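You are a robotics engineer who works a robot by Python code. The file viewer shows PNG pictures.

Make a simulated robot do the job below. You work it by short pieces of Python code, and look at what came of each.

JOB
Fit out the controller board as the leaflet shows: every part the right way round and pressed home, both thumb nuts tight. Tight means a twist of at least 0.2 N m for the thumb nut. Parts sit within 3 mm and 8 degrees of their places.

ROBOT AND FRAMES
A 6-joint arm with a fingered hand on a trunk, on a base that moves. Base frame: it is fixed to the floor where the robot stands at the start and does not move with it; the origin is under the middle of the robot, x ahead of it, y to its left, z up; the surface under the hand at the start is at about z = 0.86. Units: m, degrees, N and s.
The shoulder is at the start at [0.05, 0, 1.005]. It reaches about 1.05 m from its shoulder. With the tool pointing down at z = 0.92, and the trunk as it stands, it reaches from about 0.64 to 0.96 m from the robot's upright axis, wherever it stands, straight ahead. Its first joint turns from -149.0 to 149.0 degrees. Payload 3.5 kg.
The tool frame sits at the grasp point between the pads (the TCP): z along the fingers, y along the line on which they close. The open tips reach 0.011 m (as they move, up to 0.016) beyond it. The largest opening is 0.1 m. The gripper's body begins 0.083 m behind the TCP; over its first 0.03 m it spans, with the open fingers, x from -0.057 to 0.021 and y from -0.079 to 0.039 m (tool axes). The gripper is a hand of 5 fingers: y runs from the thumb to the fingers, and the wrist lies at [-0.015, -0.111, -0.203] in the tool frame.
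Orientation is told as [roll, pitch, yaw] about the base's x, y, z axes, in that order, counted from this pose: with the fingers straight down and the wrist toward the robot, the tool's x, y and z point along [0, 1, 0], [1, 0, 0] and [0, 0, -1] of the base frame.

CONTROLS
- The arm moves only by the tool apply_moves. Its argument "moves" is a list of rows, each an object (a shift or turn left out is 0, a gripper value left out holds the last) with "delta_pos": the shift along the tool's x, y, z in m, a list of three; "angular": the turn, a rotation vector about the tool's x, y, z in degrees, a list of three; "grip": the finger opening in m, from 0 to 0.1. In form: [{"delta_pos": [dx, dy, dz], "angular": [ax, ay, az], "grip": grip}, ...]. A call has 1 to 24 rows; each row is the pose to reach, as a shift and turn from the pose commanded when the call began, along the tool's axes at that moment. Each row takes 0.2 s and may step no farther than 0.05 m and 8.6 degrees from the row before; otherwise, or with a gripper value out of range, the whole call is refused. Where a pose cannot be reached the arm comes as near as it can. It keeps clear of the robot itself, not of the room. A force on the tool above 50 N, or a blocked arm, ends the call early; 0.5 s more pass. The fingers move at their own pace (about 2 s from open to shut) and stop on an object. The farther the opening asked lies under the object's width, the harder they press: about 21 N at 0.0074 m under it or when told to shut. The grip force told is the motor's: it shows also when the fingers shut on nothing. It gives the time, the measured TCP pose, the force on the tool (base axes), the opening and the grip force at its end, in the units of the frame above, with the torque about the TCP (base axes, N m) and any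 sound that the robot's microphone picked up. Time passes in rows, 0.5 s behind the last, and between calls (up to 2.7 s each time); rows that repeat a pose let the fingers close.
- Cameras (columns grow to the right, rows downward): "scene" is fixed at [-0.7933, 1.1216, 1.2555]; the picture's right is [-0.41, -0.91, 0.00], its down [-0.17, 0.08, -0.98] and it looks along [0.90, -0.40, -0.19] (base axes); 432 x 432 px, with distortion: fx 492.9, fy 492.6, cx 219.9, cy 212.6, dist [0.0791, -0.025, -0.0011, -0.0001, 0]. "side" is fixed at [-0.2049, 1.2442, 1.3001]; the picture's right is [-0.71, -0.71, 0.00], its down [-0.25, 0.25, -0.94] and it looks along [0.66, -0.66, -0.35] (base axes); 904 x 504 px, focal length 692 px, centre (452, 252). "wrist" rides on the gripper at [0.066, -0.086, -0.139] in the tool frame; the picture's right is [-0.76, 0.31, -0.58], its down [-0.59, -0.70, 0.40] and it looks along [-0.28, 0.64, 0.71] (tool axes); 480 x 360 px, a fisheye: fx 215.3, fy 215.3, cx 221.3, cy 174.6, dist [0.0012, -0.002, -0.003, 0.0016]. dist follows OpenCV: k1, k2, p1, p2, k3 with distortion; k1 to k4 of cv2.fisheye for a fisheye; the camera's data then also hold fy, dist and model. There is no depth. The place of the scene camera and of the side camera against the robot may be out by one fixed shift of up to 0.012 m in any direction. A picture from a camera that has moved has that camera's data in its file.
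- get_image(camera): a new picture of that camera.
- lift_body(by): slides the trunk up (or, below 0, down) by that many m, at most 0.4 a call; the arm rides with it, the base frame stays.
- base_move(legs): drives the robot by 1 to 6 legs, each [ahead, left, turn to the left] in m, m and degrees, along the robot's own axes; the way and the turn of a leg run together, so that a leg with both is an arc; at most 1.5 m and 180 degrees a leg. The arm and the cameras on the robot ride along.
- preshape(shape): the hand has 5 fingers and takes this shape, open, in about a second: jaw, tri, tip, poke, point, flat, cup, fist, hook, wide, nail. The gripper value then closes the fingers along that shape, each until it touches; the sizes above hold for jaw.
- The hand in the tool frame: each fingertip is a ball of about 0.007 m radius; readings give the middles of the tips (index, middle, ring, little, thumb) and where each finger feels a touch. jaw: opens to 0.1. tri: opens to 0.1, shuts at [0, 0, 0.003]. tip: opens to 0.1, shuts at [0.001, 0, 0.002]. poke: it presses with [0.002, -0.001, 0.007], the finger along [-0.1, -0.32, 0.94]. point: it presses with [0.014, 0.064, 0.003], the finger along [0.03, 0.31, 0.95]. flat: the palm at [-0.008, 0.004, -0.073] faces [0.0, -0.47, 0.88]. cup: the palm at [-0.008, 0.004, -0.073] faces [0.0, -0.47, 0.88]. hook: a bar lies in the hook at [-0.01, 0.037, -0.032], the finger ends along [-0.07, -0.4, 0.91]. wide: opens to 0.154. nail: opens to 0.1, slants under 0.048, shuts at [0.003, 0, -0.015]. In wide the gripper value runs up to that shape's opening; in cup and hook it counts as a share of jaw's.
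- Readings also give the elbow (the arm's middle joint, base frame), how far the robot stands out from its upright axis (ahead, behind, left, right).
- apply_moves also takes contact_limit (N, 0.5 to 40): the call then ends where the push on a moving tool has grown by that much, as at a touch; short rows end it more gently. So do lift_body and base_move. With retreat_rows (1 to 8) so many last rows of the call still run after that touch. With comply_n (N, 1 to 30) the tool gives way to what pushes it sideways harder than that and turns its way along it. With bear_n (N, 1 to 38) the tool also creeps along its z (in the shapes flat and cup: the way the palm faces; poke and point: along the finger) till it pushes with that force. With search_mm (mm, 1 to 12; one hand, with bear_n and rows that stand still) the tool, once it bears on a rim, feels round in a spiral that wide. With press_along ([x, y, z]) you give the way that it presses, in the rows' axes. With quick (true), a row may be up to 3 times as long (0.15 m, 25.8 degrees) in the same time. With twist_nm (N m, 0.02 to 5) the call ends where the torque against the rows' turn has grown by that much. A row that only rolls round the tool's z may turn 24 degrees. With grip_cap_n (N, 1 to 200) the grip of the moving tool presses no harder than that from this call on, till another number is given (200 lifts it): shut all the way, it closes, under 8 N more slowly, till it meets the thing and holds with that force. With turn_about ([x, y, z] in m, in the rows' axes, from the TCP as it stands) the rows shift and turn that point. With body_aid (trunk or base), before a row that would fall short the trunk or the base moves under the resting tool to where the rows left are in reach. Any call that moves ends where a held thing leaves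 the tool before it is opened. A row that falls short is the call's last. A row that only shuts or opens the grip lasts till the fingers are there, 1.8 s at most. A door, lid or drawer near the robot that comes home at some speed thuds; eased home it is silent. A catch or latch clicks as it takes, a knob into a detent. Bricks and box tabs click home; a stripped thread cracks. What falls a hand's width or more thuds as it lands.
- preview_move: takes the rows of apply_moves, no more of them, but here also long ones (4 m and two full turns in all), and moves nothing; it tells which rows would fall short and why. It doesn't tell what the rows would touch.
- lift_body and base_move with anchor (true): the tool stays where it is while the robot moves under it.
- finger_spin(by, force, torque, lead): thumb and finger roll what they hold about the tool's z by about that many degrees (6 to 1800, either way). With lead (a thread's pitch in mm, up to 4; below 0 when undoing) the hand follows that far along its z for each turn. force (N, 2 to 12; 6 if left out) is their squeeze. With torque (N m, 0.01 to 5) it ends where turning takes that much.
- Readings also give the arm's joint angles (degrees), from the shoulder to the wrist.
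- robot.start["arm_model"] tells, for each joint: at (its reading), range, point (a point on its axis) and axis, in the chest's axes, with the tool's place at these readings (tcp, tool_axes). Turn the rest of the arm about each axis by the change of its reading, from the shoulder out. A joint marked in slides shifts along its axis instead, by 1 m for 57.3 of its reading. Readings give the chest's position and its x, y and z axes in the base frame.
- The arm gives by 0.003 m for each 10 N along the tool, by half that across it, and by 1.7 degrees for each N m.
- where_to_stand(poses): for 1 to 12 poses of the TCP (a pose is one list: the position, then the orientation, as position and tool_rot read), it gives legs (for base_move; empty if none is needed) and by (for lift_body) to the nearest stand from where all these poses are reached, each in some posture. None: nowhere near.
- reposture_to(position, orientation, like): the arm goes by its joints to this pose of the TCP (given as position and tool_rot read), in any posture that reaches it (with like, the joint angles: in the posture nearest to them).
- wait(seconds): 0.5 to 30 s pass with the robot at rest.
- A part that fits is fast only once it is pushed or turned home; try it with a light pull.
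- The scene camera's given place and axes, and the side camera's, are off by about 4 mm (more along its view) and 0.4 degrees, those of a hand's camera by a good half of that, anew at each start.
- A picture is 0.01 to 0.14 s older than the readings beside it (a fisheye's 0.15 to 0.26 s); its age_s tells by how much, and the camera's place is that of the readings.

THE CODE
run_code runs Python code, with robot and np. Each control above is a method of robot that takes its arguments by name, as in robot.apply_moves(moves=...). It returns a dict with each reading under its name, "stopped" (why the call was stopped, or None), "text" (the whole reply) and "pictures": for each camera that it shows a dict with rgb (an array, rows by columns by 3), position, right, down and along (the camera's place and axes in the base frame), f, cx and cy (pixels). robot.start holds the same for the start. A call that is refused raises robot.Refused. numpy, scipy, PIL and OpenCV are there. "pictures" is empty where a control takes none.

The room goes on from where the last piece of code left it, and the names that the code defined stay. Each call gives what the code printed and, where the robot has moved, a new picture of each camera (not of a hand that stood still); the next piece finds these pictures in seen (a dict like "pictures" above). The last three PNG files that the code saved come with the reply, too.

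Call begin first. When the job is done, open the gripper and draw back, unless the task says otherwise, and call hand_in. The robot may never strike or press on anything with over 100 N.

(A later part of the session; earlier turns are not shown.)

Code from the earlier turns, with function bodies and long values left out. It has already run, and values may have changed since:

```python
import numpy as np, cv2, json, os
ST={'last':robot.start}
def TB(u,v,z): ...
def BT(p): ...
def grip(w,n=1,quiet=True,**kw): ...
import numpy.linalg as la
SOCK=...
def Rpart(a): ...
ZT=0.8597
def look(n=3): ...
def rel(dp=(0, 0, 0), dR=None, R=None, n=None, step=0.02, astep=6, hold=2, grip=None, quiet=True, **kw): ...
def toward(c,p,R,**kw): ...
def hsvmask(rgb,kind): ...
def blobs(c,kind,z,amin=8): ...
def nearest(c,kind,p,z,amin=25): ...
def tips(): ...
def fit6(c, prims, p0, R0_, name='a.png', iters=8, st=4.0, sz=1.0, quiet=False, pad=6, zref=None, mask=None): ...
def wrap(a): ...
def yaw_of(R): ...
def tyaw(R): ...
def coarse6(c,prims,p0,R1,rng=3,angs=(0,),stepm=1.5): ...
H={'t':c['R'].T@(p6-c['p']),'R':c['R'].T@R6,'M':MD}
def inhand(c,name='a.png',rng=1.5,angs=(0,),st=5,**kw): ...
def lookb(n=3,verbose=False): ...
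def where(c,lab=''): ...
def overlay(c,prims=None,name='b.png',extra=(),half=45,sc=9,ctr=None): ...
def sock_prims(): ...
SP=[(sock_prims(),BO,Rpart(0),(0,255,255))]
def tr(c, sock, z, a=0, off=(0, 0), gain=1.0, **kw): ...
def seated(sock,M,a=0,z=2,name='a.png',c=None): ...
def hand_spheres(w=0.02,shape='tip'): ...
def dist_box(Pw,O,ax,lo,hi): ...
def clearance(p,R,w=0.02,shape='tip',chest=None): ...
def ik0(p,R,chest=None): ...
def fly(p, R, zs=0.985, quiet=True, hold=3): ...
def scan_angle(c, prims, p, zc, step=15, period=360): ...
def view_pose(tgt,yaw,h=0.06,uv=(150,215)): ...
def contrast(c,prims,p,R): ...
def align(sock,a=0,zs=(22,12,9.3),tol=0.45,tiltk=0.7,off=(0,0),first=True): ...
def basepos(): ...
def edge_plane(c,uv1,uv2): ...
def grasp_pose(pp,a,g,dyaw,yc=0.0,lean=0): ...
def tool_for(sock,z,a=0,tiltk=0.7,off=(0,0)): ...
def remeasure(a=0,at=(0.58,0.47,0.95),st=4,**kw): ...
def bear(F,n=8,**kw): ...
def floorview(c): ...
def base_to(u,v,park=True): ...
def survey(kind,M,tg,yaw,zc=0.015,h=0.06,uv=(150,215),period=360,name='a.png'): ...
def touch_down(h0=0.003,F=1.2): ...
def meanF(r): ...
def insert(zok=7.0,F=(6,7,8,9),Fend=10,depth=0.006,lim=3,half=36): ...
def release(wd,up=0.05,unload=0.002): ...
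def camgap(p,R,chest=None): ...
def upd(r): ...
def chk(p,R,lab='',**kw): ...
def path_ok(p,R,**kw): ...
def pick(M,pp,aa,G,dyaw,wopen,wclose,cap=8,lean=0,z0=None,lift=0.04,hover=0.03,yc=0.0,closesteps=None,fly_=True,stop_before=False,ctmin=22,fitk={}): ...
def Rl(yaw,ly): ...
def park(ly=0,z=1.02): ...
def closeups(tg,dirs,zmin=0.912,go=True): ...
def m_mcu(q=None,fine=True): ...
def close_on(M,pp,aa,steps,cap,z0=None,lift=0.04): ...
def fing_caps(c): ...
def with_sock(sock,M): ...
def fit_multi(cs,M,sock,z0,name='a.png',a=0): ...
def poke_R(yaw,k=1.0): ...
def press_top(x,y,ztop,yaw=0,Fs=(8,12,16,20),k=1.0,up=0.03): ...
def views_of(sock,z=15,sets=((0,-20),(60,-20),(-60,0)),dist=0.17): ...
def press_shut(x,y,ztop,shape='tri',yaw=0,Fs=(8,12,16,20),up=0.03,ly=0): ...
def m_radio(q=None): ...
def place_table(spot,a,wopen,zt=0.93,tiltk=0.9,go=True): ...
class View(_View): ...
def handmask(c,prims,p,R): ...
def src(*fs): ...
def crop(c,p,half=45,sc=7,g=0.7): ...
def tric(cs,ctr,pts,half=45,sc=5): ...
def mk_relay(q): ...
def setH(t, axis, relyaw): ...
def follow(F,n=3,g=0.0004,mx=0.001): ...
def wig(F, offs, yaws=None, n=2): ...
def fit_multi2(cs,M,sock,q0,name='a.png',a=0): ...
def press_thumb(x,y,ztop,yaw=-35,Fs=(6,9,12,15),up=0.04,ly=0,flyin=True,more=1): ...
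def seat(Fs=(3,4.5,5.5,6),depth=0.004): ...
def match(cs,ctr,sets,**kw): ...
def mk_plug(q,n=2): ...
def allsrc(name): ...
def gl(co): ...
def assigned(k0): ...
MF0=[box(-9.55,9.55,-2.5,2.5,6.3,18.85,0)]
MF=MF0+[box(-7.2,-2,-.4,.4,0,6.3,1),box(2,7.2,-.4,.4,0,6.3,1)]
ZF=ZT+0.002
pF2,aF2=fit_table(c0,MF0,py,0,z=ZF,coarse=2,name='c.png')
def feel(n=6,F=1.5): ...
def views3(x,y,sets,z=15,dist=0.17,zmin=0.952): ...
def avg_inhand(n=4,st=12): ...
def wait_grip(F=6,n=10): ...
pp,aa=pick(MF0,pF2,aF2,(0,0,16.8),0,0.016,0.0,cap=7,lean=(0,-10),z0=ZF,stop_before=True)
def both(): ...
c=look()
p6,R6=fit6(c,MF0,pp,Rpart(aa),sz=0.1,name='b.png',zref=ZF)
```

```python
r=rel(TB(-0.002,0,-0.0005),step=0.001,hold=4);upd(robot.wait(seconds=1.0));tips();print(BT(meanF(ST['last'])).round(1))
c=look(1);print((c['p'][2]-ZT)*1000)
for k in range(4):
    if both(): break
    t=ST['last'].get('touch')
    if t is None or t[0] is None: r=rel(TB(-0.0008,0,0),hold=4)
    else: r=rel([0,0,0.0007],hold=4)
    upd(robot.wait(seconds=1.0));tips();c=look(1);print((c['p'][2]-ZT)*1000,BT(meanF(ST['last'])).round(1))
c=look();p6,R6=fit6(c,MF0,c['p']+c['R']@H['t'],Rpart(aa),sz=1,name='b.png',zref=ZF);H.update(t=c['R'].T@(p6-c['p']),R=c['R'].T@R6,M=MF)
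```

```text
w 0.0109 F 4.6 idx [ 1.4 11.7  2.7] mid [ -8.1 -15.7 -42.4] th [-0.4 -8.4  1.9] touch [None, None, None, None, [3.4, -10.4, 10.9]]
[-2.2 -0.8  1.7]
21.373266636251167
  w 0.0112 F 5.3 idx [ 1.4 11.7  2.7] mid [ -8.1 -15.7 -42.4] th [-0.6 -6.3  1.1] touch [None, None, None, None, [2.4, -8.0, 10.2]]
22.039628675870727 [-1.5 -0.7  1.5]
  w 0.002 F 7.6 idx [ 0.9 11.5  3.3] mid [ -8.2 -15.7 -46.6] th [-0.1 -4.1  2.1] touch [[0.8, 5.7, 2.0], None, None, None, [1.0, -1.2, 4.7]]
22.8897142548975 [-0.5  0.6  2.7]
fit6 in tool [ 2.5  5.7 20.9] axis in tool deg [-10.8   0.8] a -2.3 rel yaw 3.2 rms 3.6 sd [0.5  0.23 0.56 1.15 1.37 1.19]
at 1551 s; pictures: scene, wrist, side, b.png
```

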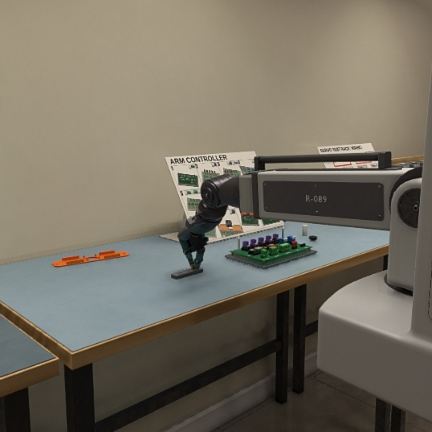

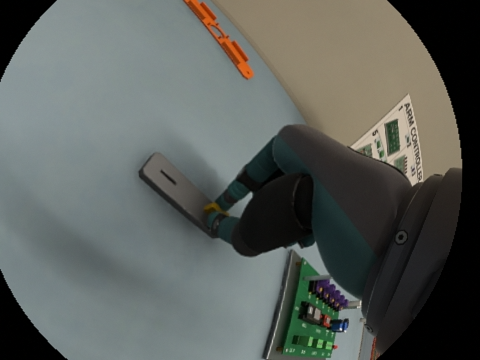

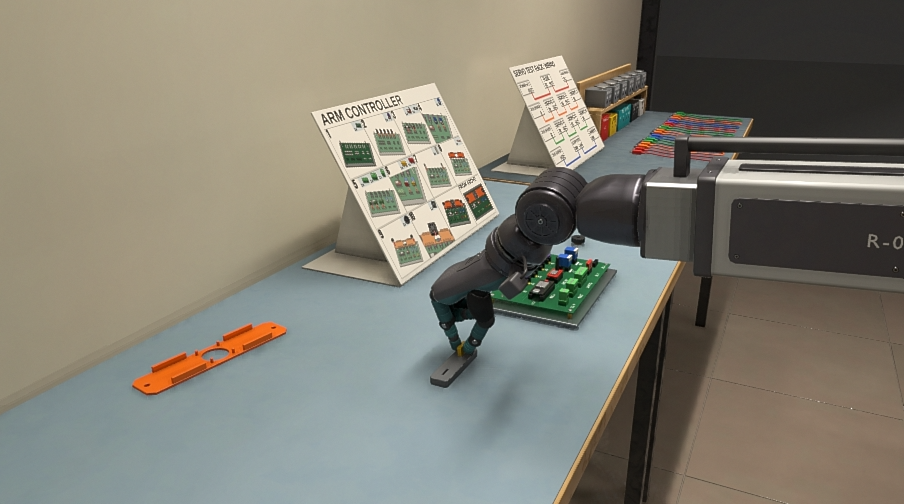

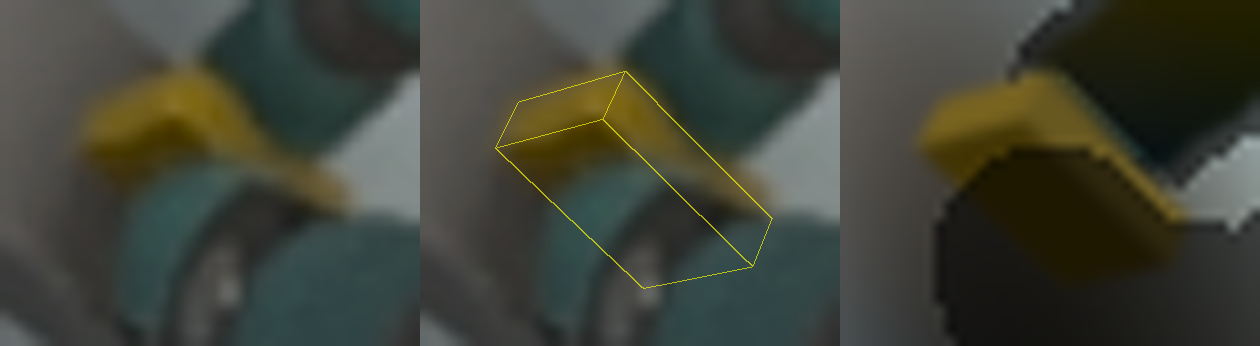

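```python
for k in range(4):
    r=rel([0,0,0.002],step=0.001,hold=3,contact_limit=6);print(BT(meanF(r)).round(1),end=' ');tips()
c=look(6);inhand(c,rng=2,st=12,name='b.png')
```

```text
[-0.7  0.3  0. ]   w 0.0029 F 3.3 idx [ 1.5 12.5  2.8] mid [ -7.8 -15.1 -44.4] th [ 0.  -4.9  3.1] touch [[1.3, 7.6, 1.9], None, None, None, [0.8, 1.2, 3.6]]
[-0.5  0.2  0.1]   w 0.0034 F 3.4 idx [ 1.5 12.5  2.8] mid [ -7.8 -15.1 -44.4] th [ 0.  -4.9  3.1] touch [[0.4, 7.1, 0.8], None, None, None, [0.4, 1.9, 2.9]]
[-0.2  0.1 -0.2]   w 0.0115 F 3.3 idx [ 1.9 12.5  3.2] mid [ -7.8 -15.1 -44.4] th [ 1.4 -4.8  2.3] touch [[1.2, 6.8, 1.9], None, None, None, [1.4, 2.1, 3.2]]
[ 0.   0.  -0.4]   w 0.0115 F 3.2 idx [ 1.9 12.5  3.2] mid [ -7.8 -15.1 -44.4] th [ 1.4 -4.8  2.3] touch [[0.8, 6.0, 1.6], None, None, None, [1.6, 2.4, 3.0]]
fit6 in tool [ 3.7  3.1 20.6] axis in tool deg [-11.7  12.6] a 0.7 rel yaw 0.3 rms 4.5 sd [0.18 0.16 0.12 0.84 1.45 1.01]
at 1556 s; pictures: scene, wrist, side, b.png
```

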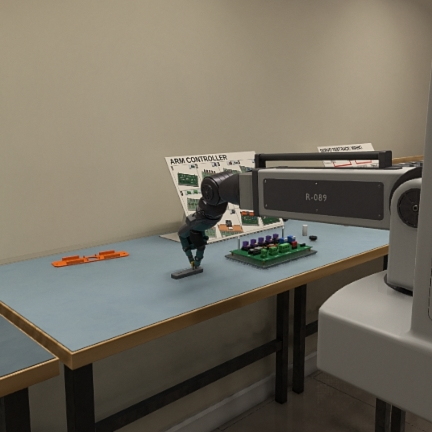

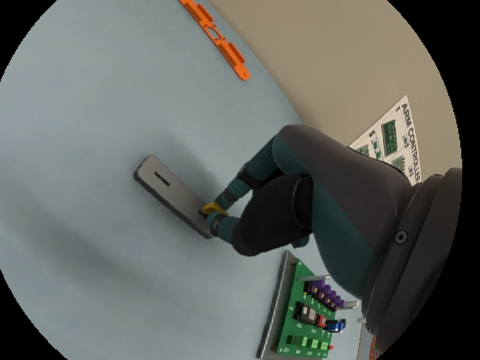

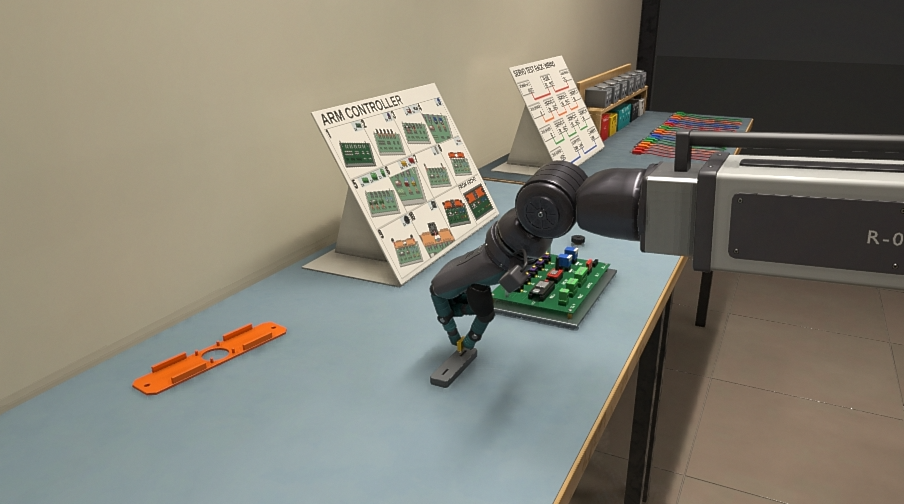

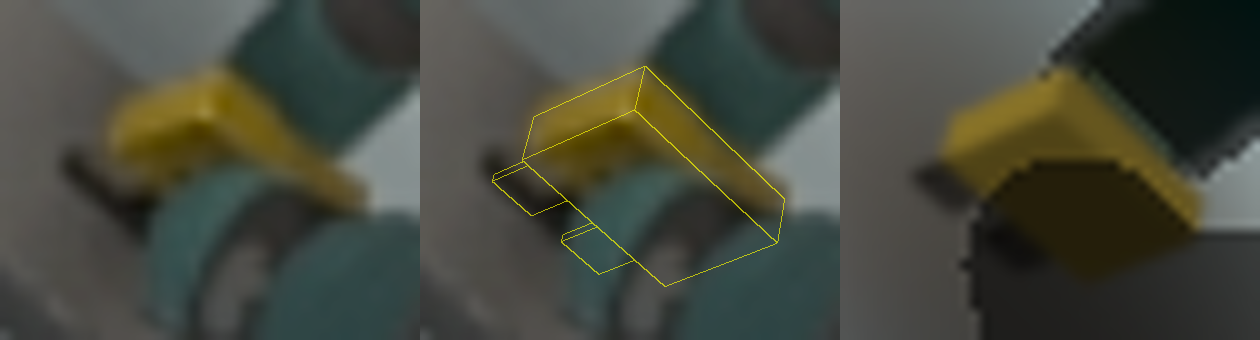

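```python
rel([0,0,0.012],step=0.004,hold=0);rel([0,0,0.03],step=0.012,hold=1);fly(TB(0.58,0.70,0.95),Rl(0,-10),zs=0.94)
m=avg_inhand()
```

```text
w 0.002 F 3.3 idx [ 2.  12.   3.4] mid [ -7.5 -13.3 -45. ] th [ 0.6 -5.3  3.7] touch [[1.9, 7.1, 2.9], None, None, None, [1.0, 1.9, 2.4]]
fit6 in tool [ 3.2  6.6 20.7] axis in tool deg [-11.6  -2. ] a 1.9 rel yaw -1.6 rms 3.8 sd [0.15 0.12 0.09 0.56 0.85 0.58]
  w 0.002 F 3.2 idx [ 2.  12.   3.4] mid [ -7.5 -13.3 -45. ] th [ 0.6 -5.3  3.7] touch [[1.2, 7.7, 3.4], None, None, None, [0.4, 2.1, 3.8]]
fit6 in tool [ 3.1  6.6 20.7] axis in tool deg [-11.4  -2. ] a 1.0 rel yaw -0.7 rms 3.9 sd [0.14 0.11 0.09 0.53 0.77 0.54]
  w 0.002 F 3.5 idx [ 2.  12.   3.4] mid [ -7.5 -13.3 -45. ] th [ 0.6 -5.3  3.7] touch [[1.5, 6.5, 2.9], None, None, None, [0.6, 1.9, 2.0]]
fit6 in tool [ 3.1  6.6 20.7] axis in tool deg [-11.4  -2.2] a 1.3 rel yaw -1.1 rms 3.7 sd [0.15 0.12 0.09 0.55 0.83 0.57]
  w 0.002 F 2.9 idx [ 2.  12.   3.4] mid [ -7.5 -13.3 -45. ] th [ 0.6 -5.3  3.7] touch [[1.3, 7.4, 3.6], None, None, None, [0.7, 1.9, 3.5]]
fit6 in tool [ 3.   6.8 20.7] axis in tool deg [-11.   -2.8] a 1.6 rel yaw -1.3 rms 3.8 sd [0.16 0.12 0.09 0.58 0.86 0.62]
mean [  3.    6.7  20.7 -11.3  -2.3  -1. ]
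at 1564 s; pictures: scene, wrist, side, a.png
```

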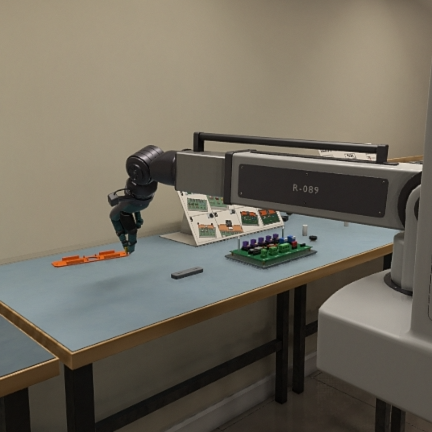

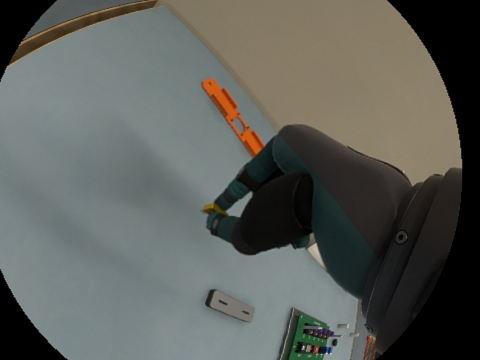

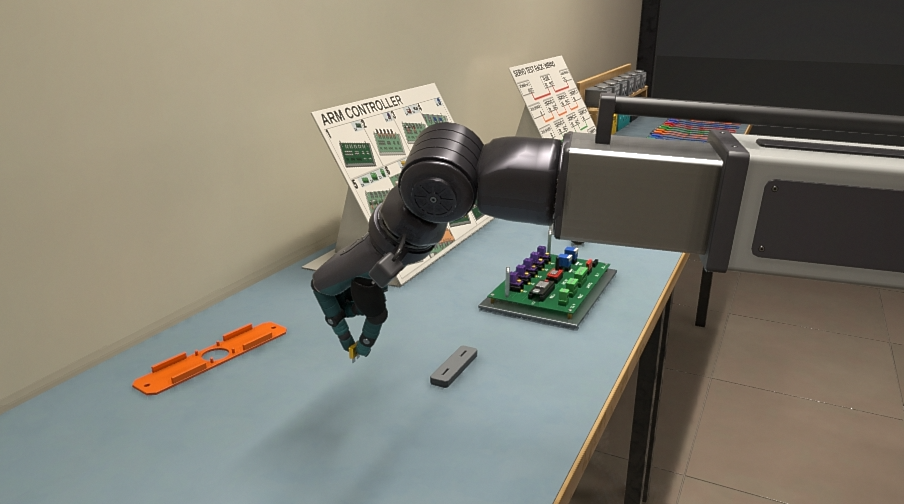

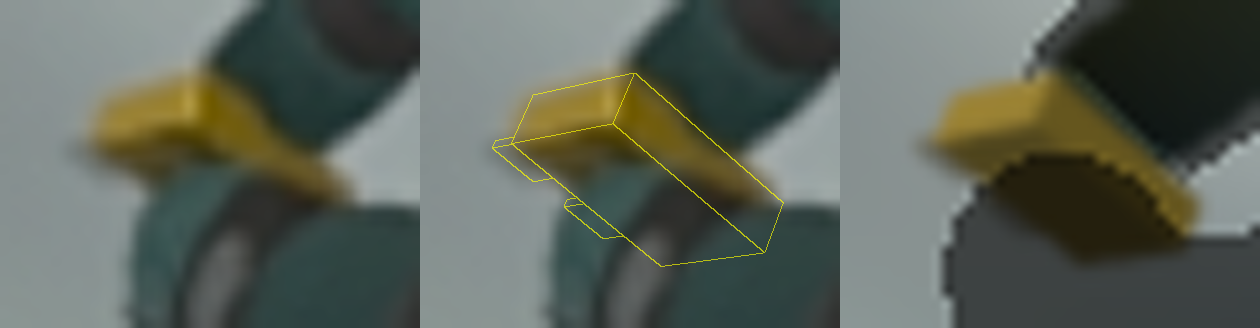

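```python
setH([3.1,6.5,20.7],(-11.3,-2.0),-1.1)
pt,Rt=tool_for('20A',60,0,0.9);fly(TB(0.58,0.47,0.99),Rt,zs=0.99)
c=align('20A',tiltk=0.9,zs=(28,14,10));tips();overlay(c,extra=SP,half=30,sc=10,name='b.png')
```

```text
part at [ 85.26 -45.99  26.69] a -0.1 tilt [-0.1 -0.2]
 part at [ 86.63 -44.14  13.51] a -0.1 tilt [ 0.  -0.3]
 part at [ 85.97 -44.16  10.79] a -0.1 tilt [-0.  -0.2]
  w 0.0018 F 2.9 idx [ 1.  10.4  2.9] mid [ -9.4 -13.7 -43.1] th [ 0.6 -5.3  3.7] touch [[0.7, 7.1, 3.2], None, None, None, [1.0, 2.0, 2.8]]
at 1574 s; pictures: scene, wrist, side, b.png
```

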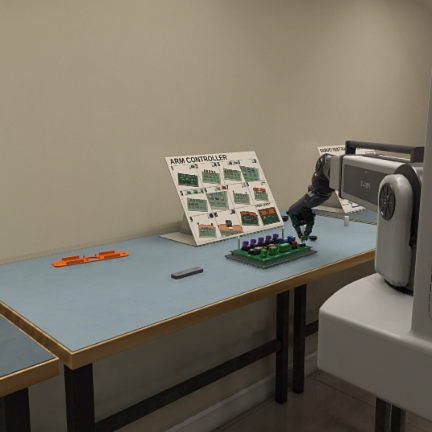

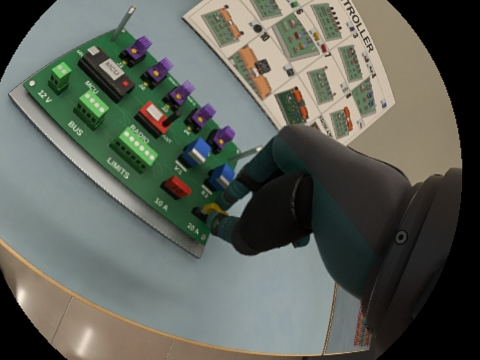

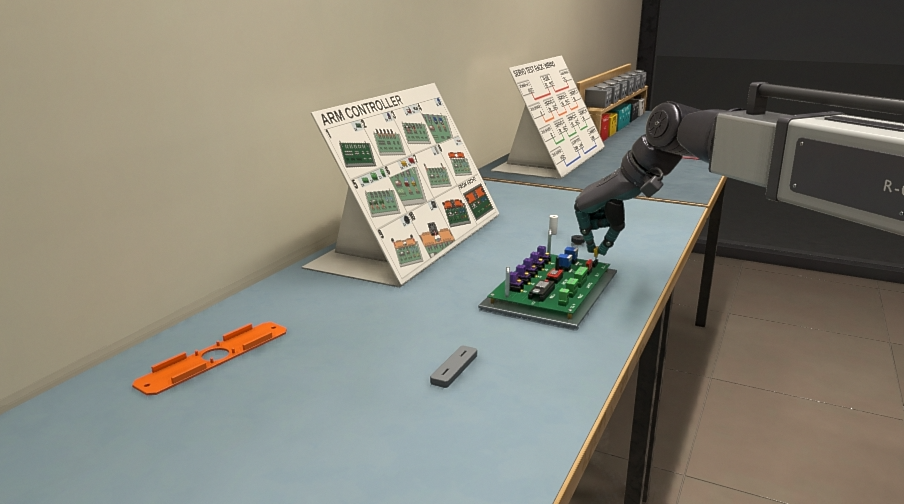

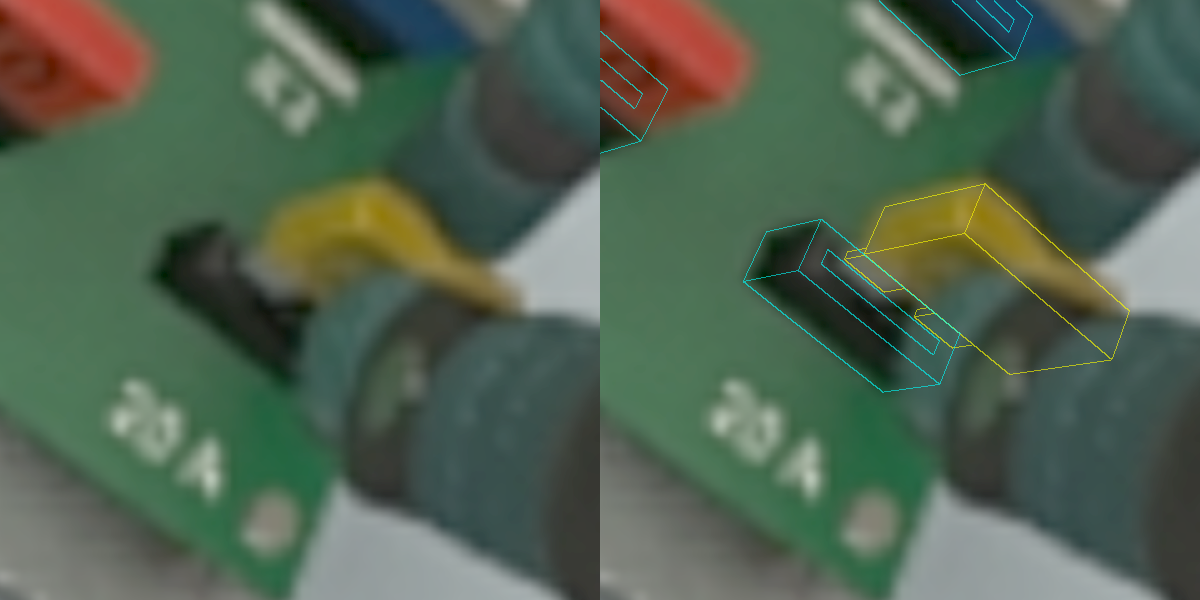

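```python
snap=seat(Fs=(1.5,2.5),depth=0.006);print(snap);tips();c=lookb(6);overlay(c,extra=SP,half=30,sc=10)
q=fit_multi2([c],MF,'20A',[0,0,6,0,0,0])
```

```text
time_s=1576.1 position=[0.371, 0.3288, 0.9065] tool_rot=[-11.4, 1.7, 17.4] wrist_force=[0.1, -0.1, 1.3] ft_torque=[-0.04, -0.01, 0.01] width=0.0018 grasp_force=4.7 joint angles=[36.8, 88.6, 0.0, 4.7, 15.5, -54.8, -45.9] STOPPED:stopped in row 7: the force on the tool changed by as much as was asked; the commanded pose now lies on the row's line, as far along as the tool got | touch: [[0.0007, 0.0065, 0.0022], -, -, -, [0.0006, 0.002, 0.0034]] | joints allow a turn about the tool's z of: [170.0, -110.0] | stopped in row 7: the force on the tool changed by as much as was asked; the commanded pose now lies on the row's line, as far along as the tool got
touch part at [ 85.73 -41.91   5.72] a -0.2 tilt [-0.  -0.2]
F 1.5 part at [ 86.2  -42.32   5.01] a -0.1 tilt [ 0.  -0.2]
    force [-0.2 -0.4  1.9]
F 2.5 part at [ 85.41 -42.41   4.89] a -0.2 tilt [-0.  -0.2]
    force [ 0.4 -0.6  2.2]
False
  w 0.001 F 7.3 idx [ 1.  10.5  2.9] mid [ -7.7 -15.6 -47.1] th [ 0.4 -3.8  1.9] touch [[1.3, 6.0, 2.5], None, None, None, [-0.5, 2.5, 2.9]]
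20A offset [-4.69 -1.19] z 10.43 rot [1.2 4.6 0. ] rms 3.8 sd [0.33 0.32 0.43 1.06 1.13 1.12]
at 1582 s; pictures: scene, wrist, side, b.png, a.png
```

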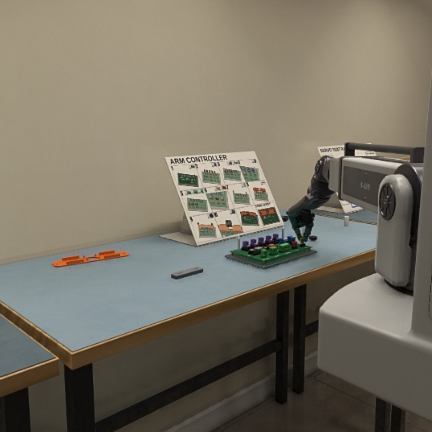

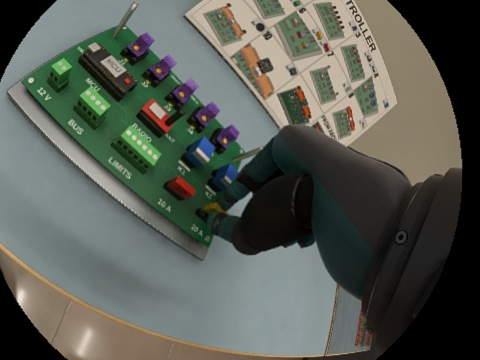

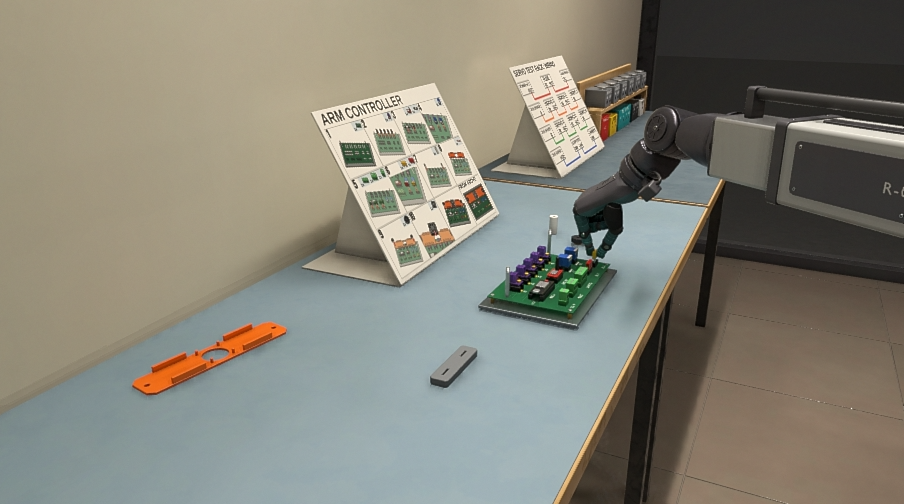

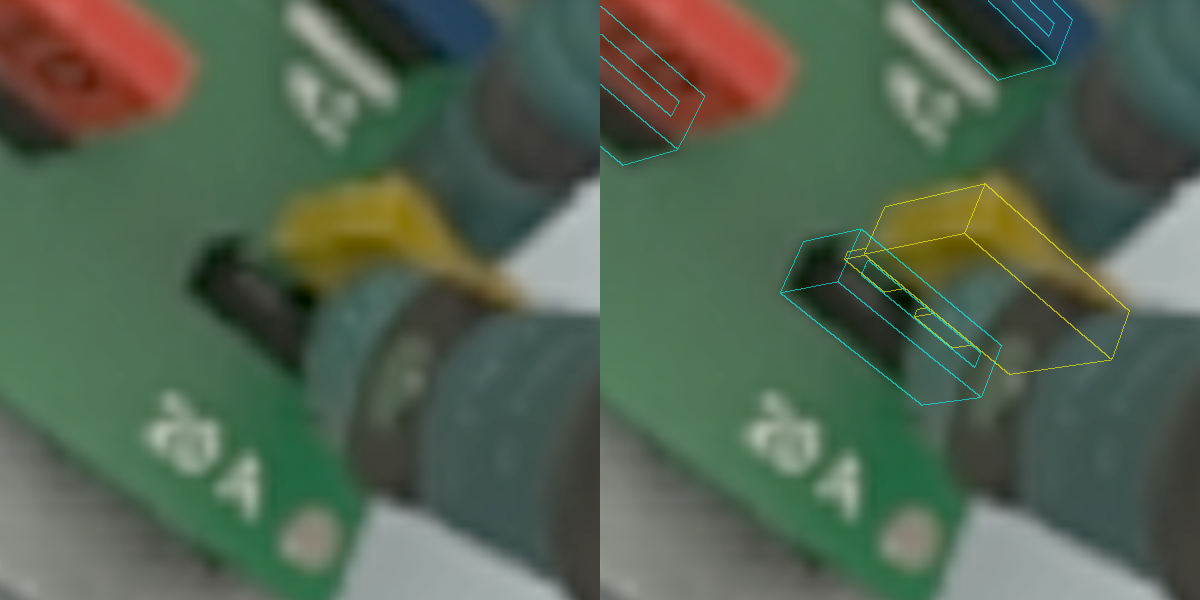

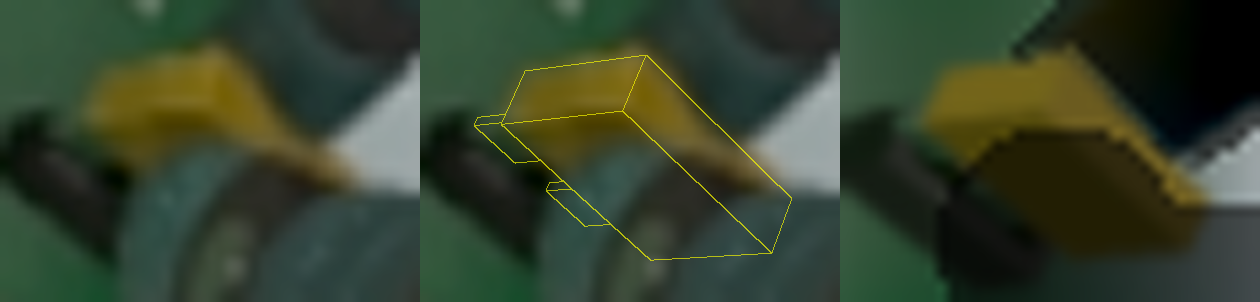

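```python
rel([0,0,0.007],step=0.002,hold=3);tips();c=lookb(6);where(c);inhand(c,rng=1,st=12,name='a.png');where(c)
for k in range(3):
    tr(c,'20A',9.5,gain=1 if k==0 else 0.8,hold=3);c=lookb(4);q=where(c)
    if la.norm(q[:2]-np.array(SOCK['20A']))<0.45: break
overlay(c,extra=SP,half=30,sc=10)
```

```text
w 0.0108 F 2.4 idx [ 1.6 12.7  2.6] mid [ -8.2 -14.5 -44.9] th [ 0.2 -4.1  2. ] touch [[0.8, 8.2, 2.7], None, None, None, [1.4, 1.7, 2.9]]
 part at [ 85.25 -42.82  10.64] a -0.2 tilt [-0.  -0.2]
fit6 in tool [ 4.6  6.8 20.4] axis in tool deg [-16.3   1.4] a -2.6 rel yaw 1.2 rms 6.2 sd [0.22 0.23 0.16 1.3  1.37 1.38]
 part at [ 83.75 -42.51  10.65] a -2.6 tilt [5.2 3.1]
 part at [ 85.29 -43.71   9.28] a -2.6 tilt [5.2 3. ]
 part at [ 86.16 -44.09  10.07] a -2.6 tilt [5.2 3. ]
at 1585 s; pictures: scene, wrist, side, a.png, b.png
```

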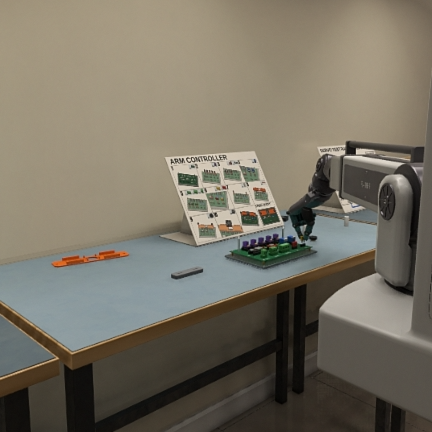

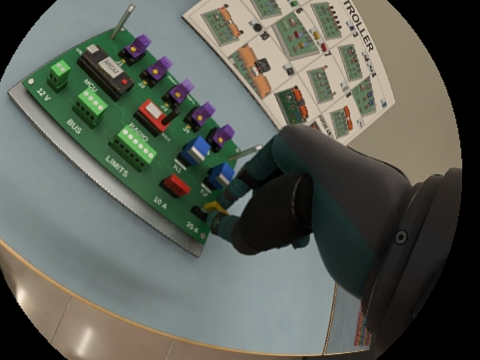

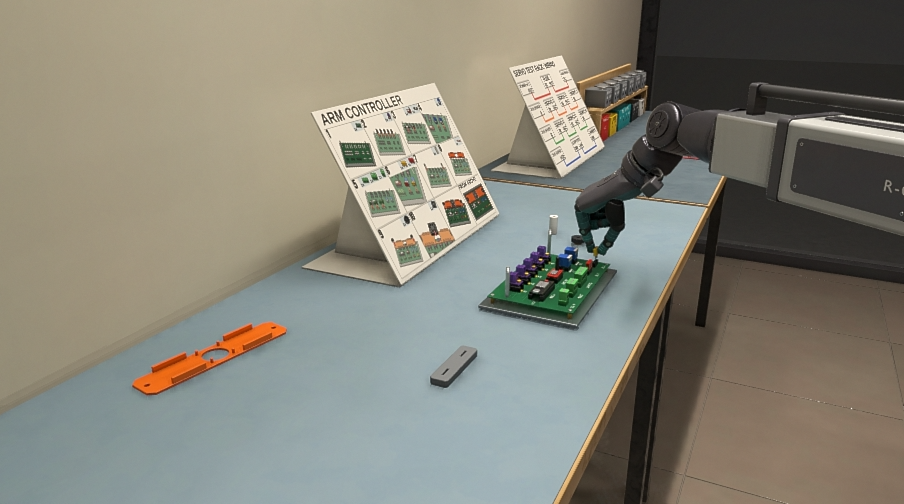

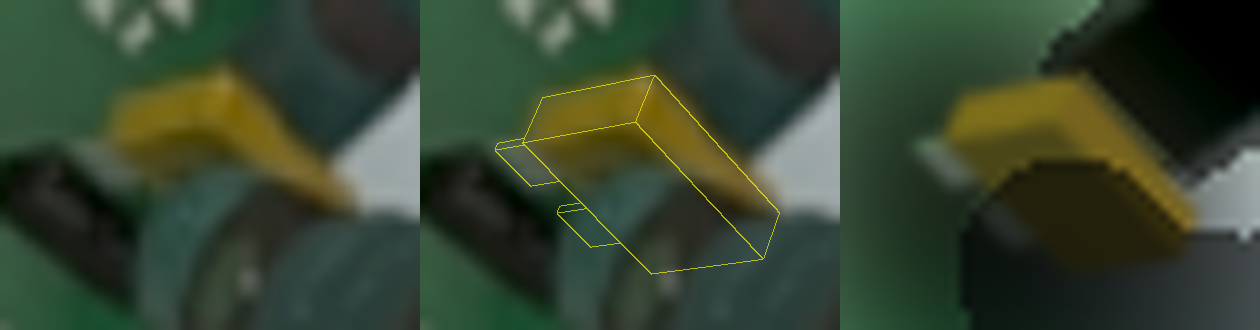

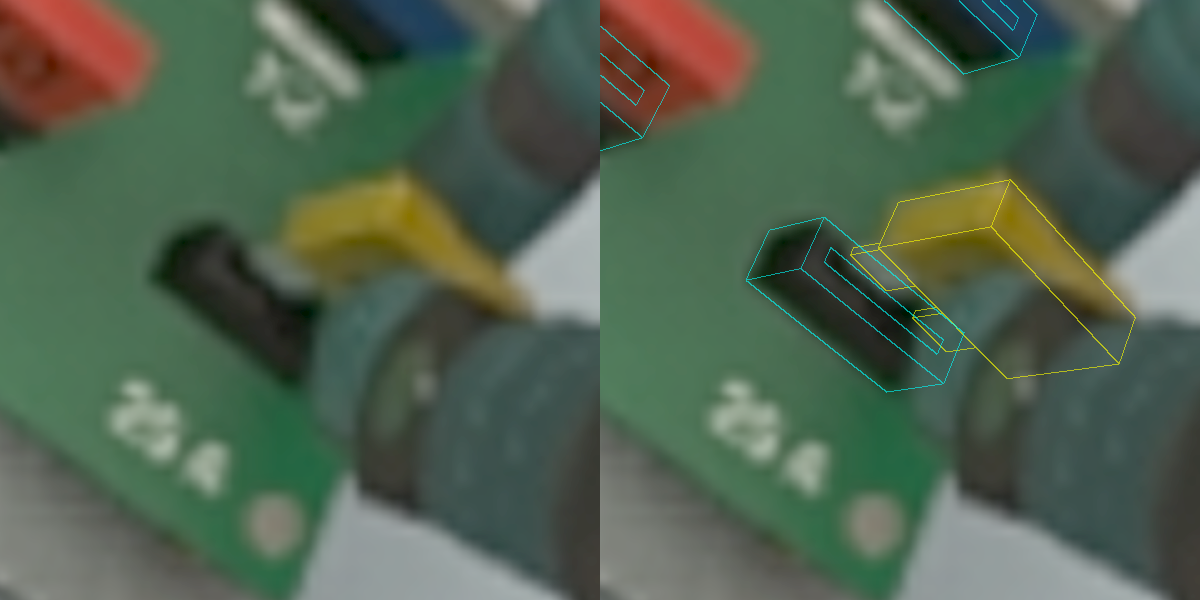

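```python
setH([4.4,6.8,20.4],(-15.5,0.5),0.5)
c=lookb();toward(c,*tool_for('20A',11,0,0.9),step=0.003,hold=3)
def descend(sock,z0,zmin,Fmax=1.2,dz=1.0,off=(0,0)):
    r=upd(robot.wait(seconds=0.6));f0=meanF(r)[2];c=lookb();q=where(c)
    for k in range(12):
        zt=min(z0,q[2]-dz)
        r=tr(c,sock,zt,gain=0.6,hold=4,off=off);c=lookb();q=where(c,'  %.1f'%(meanF(r)[2]-f0))
        if meanF(r)[2]-f0>Fmax or q[2]<zmin: break
    return c,q
c,q=descend('20A',10,4.5);overlay(c,extra=SP,half=30,sc=10);tips()
```

```text
part at [ 85.74 -43.45  11.16] a 0.1 tilt [ 0.4 -0. ]
  -0.0 part at [ 86.56 -43.44   9.17] a 0.1 tilt [0.5 0. ]
  -0.2 part at [ 86.56 -44.25   8.42] a 0.2 tilt [0.4 0. ]
  0.1 part at [ 86.63 -43.64   7.61] a 0.1 tilt [ 0.5 -0. ]
  -0.0 part at [ 85.94 -43.75   6.75] a 0.1 tilt [ 0.5 -0. ]
  0.2 part at [ 85.97 -44.49   5.94] a 0.1 tilt [ 0.5 -0. ]
  1.4 part at [ 86.15 -44.05   5.34] a 0.1 tilt [ 0.4 -0. ]
  w 0.0108 F 2.6 idx [ 1.7 11.6  2.9] mid [ -8.2 -14.5 -44.9] th [ 0.2 -4.1  2. ] touch [[0.5, 7.6, 3.1], None, None, None, [0.9, 2.0, 3.2]]
at 1593 s; pictures: scene, wrist, side, b.png
```

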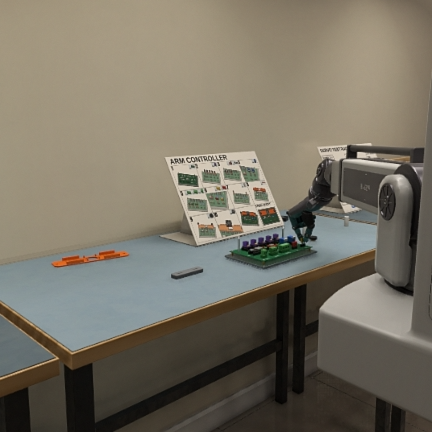

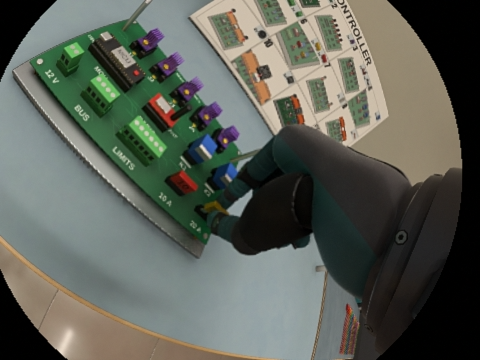

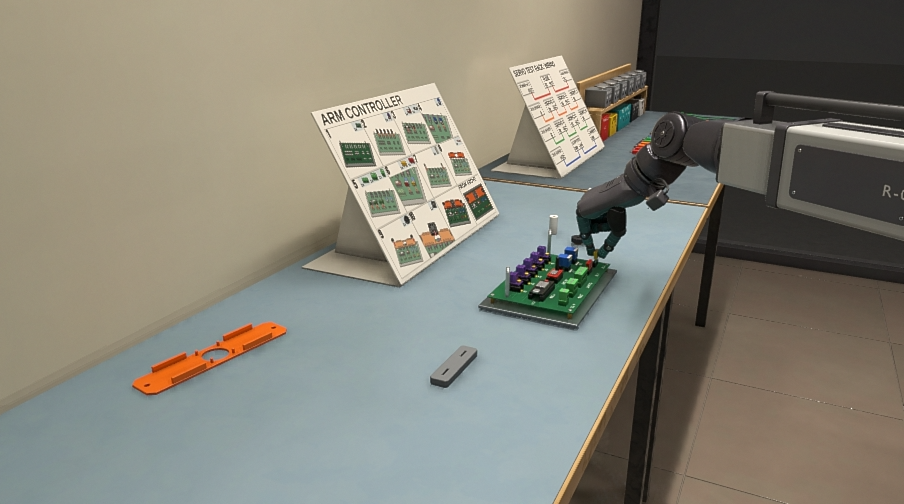

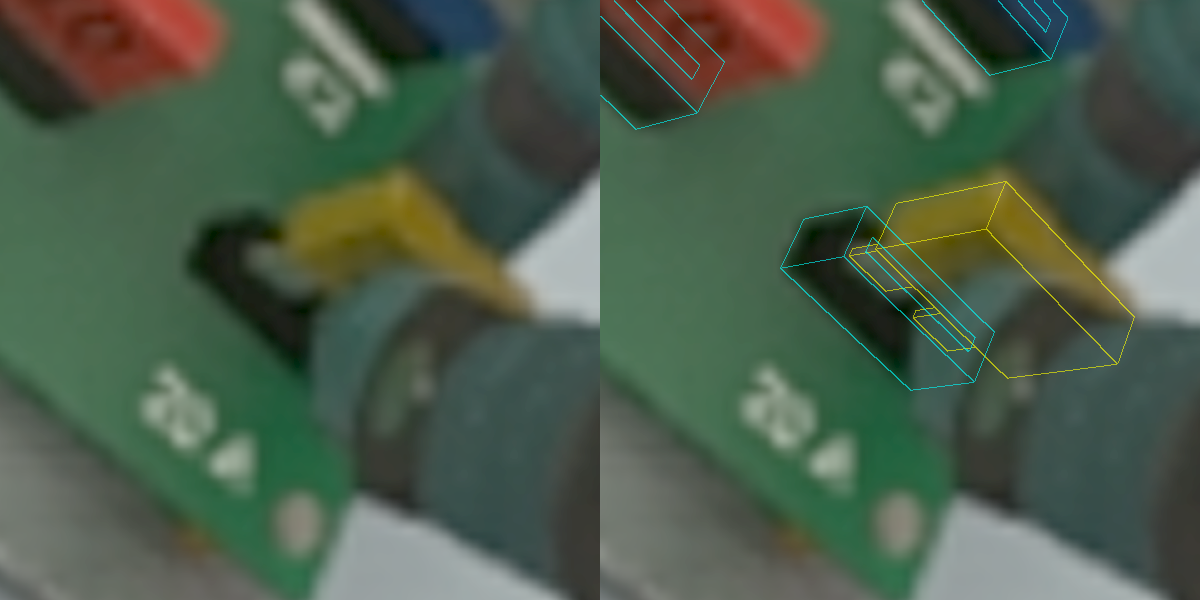

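```python
r=wig(3,[(0,0)],n=8);c=lookb();where(c,'F3');print('   ',BT(meanF(r)).round(1));tips()
r=wig(4,[(0,0)],n=8);c=lookb(6);where(c,'F4');print('   ',BT(meanF(r)).round(1));tips()
overlay(c,extra=SP,half=30,sc=10)
```

```text
F3 part at [ 86.82 -43.86   4.92] a 0.2 tilt [ 0.4 -0.1]
    [0.  0.4 2.3]
  w 0.002 F 6.8 idx [ 1.5 11.1  2.3] mid [ -8.2 -14.7 -46.5] th [ 1.  -3.2  2.4] touch [[1.0, 7.3, 3.8], None, None, None, [0.5, 1.7, 2.6]]
F4 part at [ 86.39 -43.93   4.66] a 0.2 tilt [ 0.4 -0.1]
    [0.4 0.3 3.6]
  w 0.0021 F 7.1 idx [ 1.5 11.1  2.3] mid [ -8.2 -14.7 -46.5] th [ 1.  -3.2  2.4] touch [[1.6, 7.2, 3.0], None, None, None, [0.0, 1.7, 2.1]]
at 1597 s; pictures: scene, wrist, side, b.png
```

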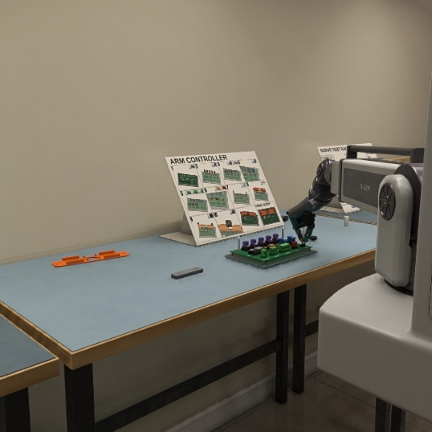

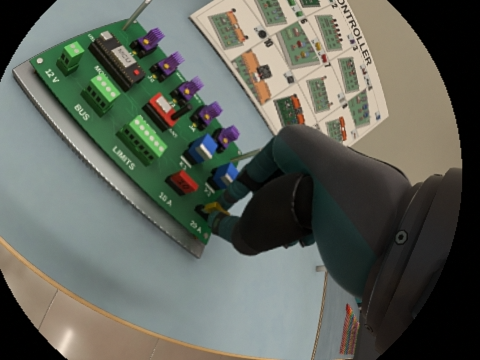

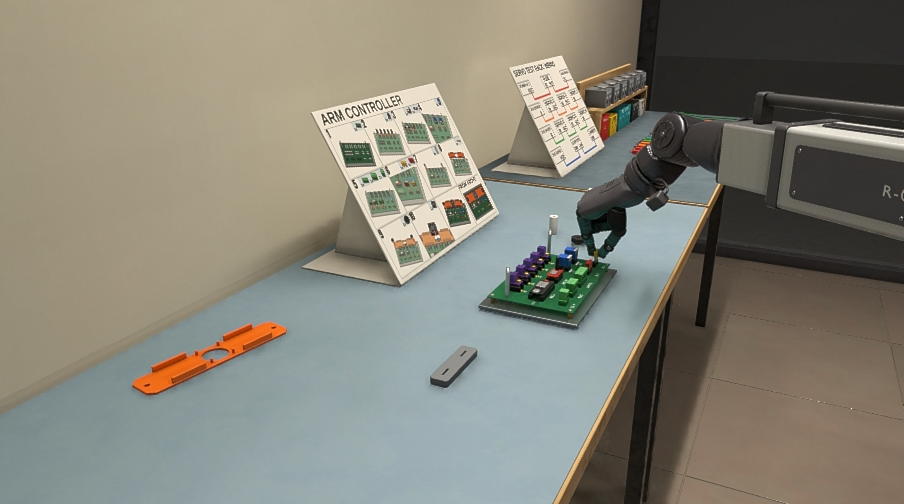

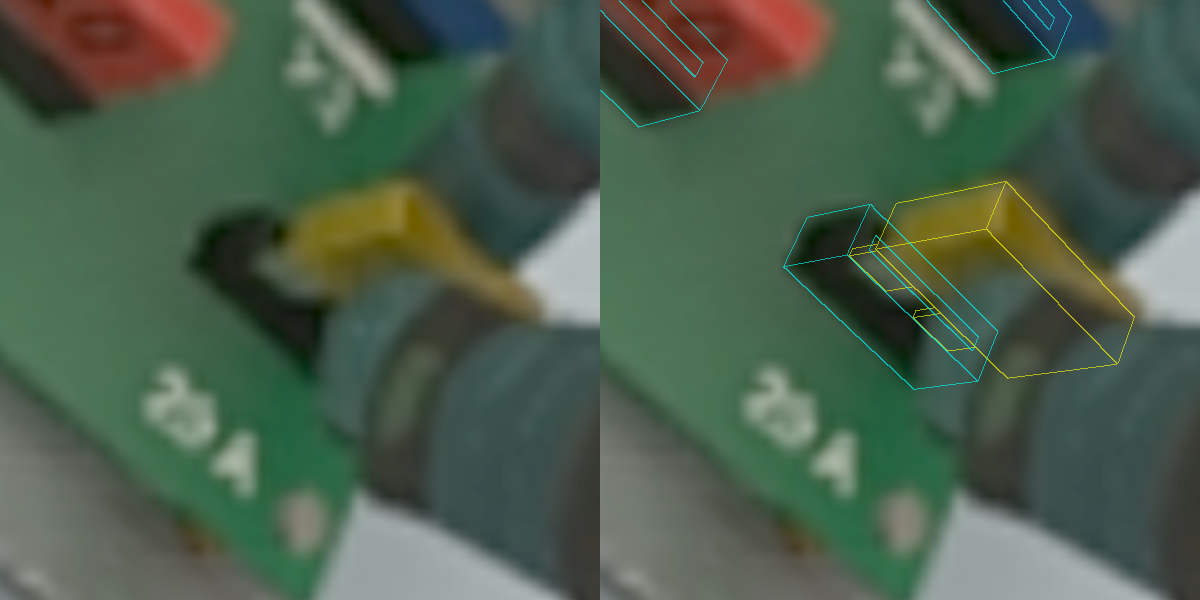

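```python
rel([0,0,0.005],step=0.002,hold=3);tips();c=lookb(6);inhand(c,rng=1,st=12,name='a.png')
def slideH(c,dz):
    p=c['p']+c['R']@H['t'];d=np.array(c['position'])-p;p=p+d*(dz/1000/d[2]);H['t']=c['R'].T@(p-c['p']);print('t',(H['t']*1000).round(1))
slideH(c,2.2);where(c)
for k in range(3):
    tr(c,'20A',10,gain=1 if k==0 else 0.8,hold=3);c=lookb(4);q=where(c)
    if la.norm(q[:2]-np.array(SOCK['20A']))<0.45: break
c,q=descend('20A',9,4.5);overlay(c,extra=SP,half=30,sc=10);tips()
```

```text
w 0.0106 F 3.3 idx [ 2.1 11.7  2.2] mid [ -8. -15. -45.] th [-0.3 -3.9  2. ] touch [[1.4, 7.8, 3.7], None, None, None, [0.7, 1.9, 2.9]]
fit6 in tool [ 4.6  6.4 20.3] axis in tool deg [-16.7   3.1] a -0.2 rel yaw 0.9 rms 5.4 sd [0.21 0.21 0.13 1.23 1.38 1.15]
t [ 5.6  4.9 17.8]
 part at [ 84.88 -45.59  10.24] a -0.2 tilt [1.7 2.6]
 part at [ 85.49 -44.26   9.43] a -0.2 tilt [1.7 2.6]
 part at [ 86.24 -44.27   9.41] a -0.2 tilt [1.7 2.6]
 part at [ 86.24 -44.26   9.37] a -0.2 tilt [1.7 2.6]
  0.3 part at [ 86.24 -44.26   9.37] a -0.2 tilt [1.7 2.6]
  0.2 part at [ 86.23 -43.73   8.86] a -0.2 tilt [1.6 2.6]
  1.5 part at [ 86.2  -43.85   7.61] a -0.2 tilt [1.7 2.6]
  w 0.0107 F 2.9 idx [ 1.2 12.1  3.5] mid [ -8. -15. -45.] th [ 1.2 -4.1  1.7] touch [[1.6, 6.7, 2.9], None, None, None, [1.5, 1.9, 3.5]]
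at 1604 s; pictures: scene, wrist, side, a.png, b.png
```

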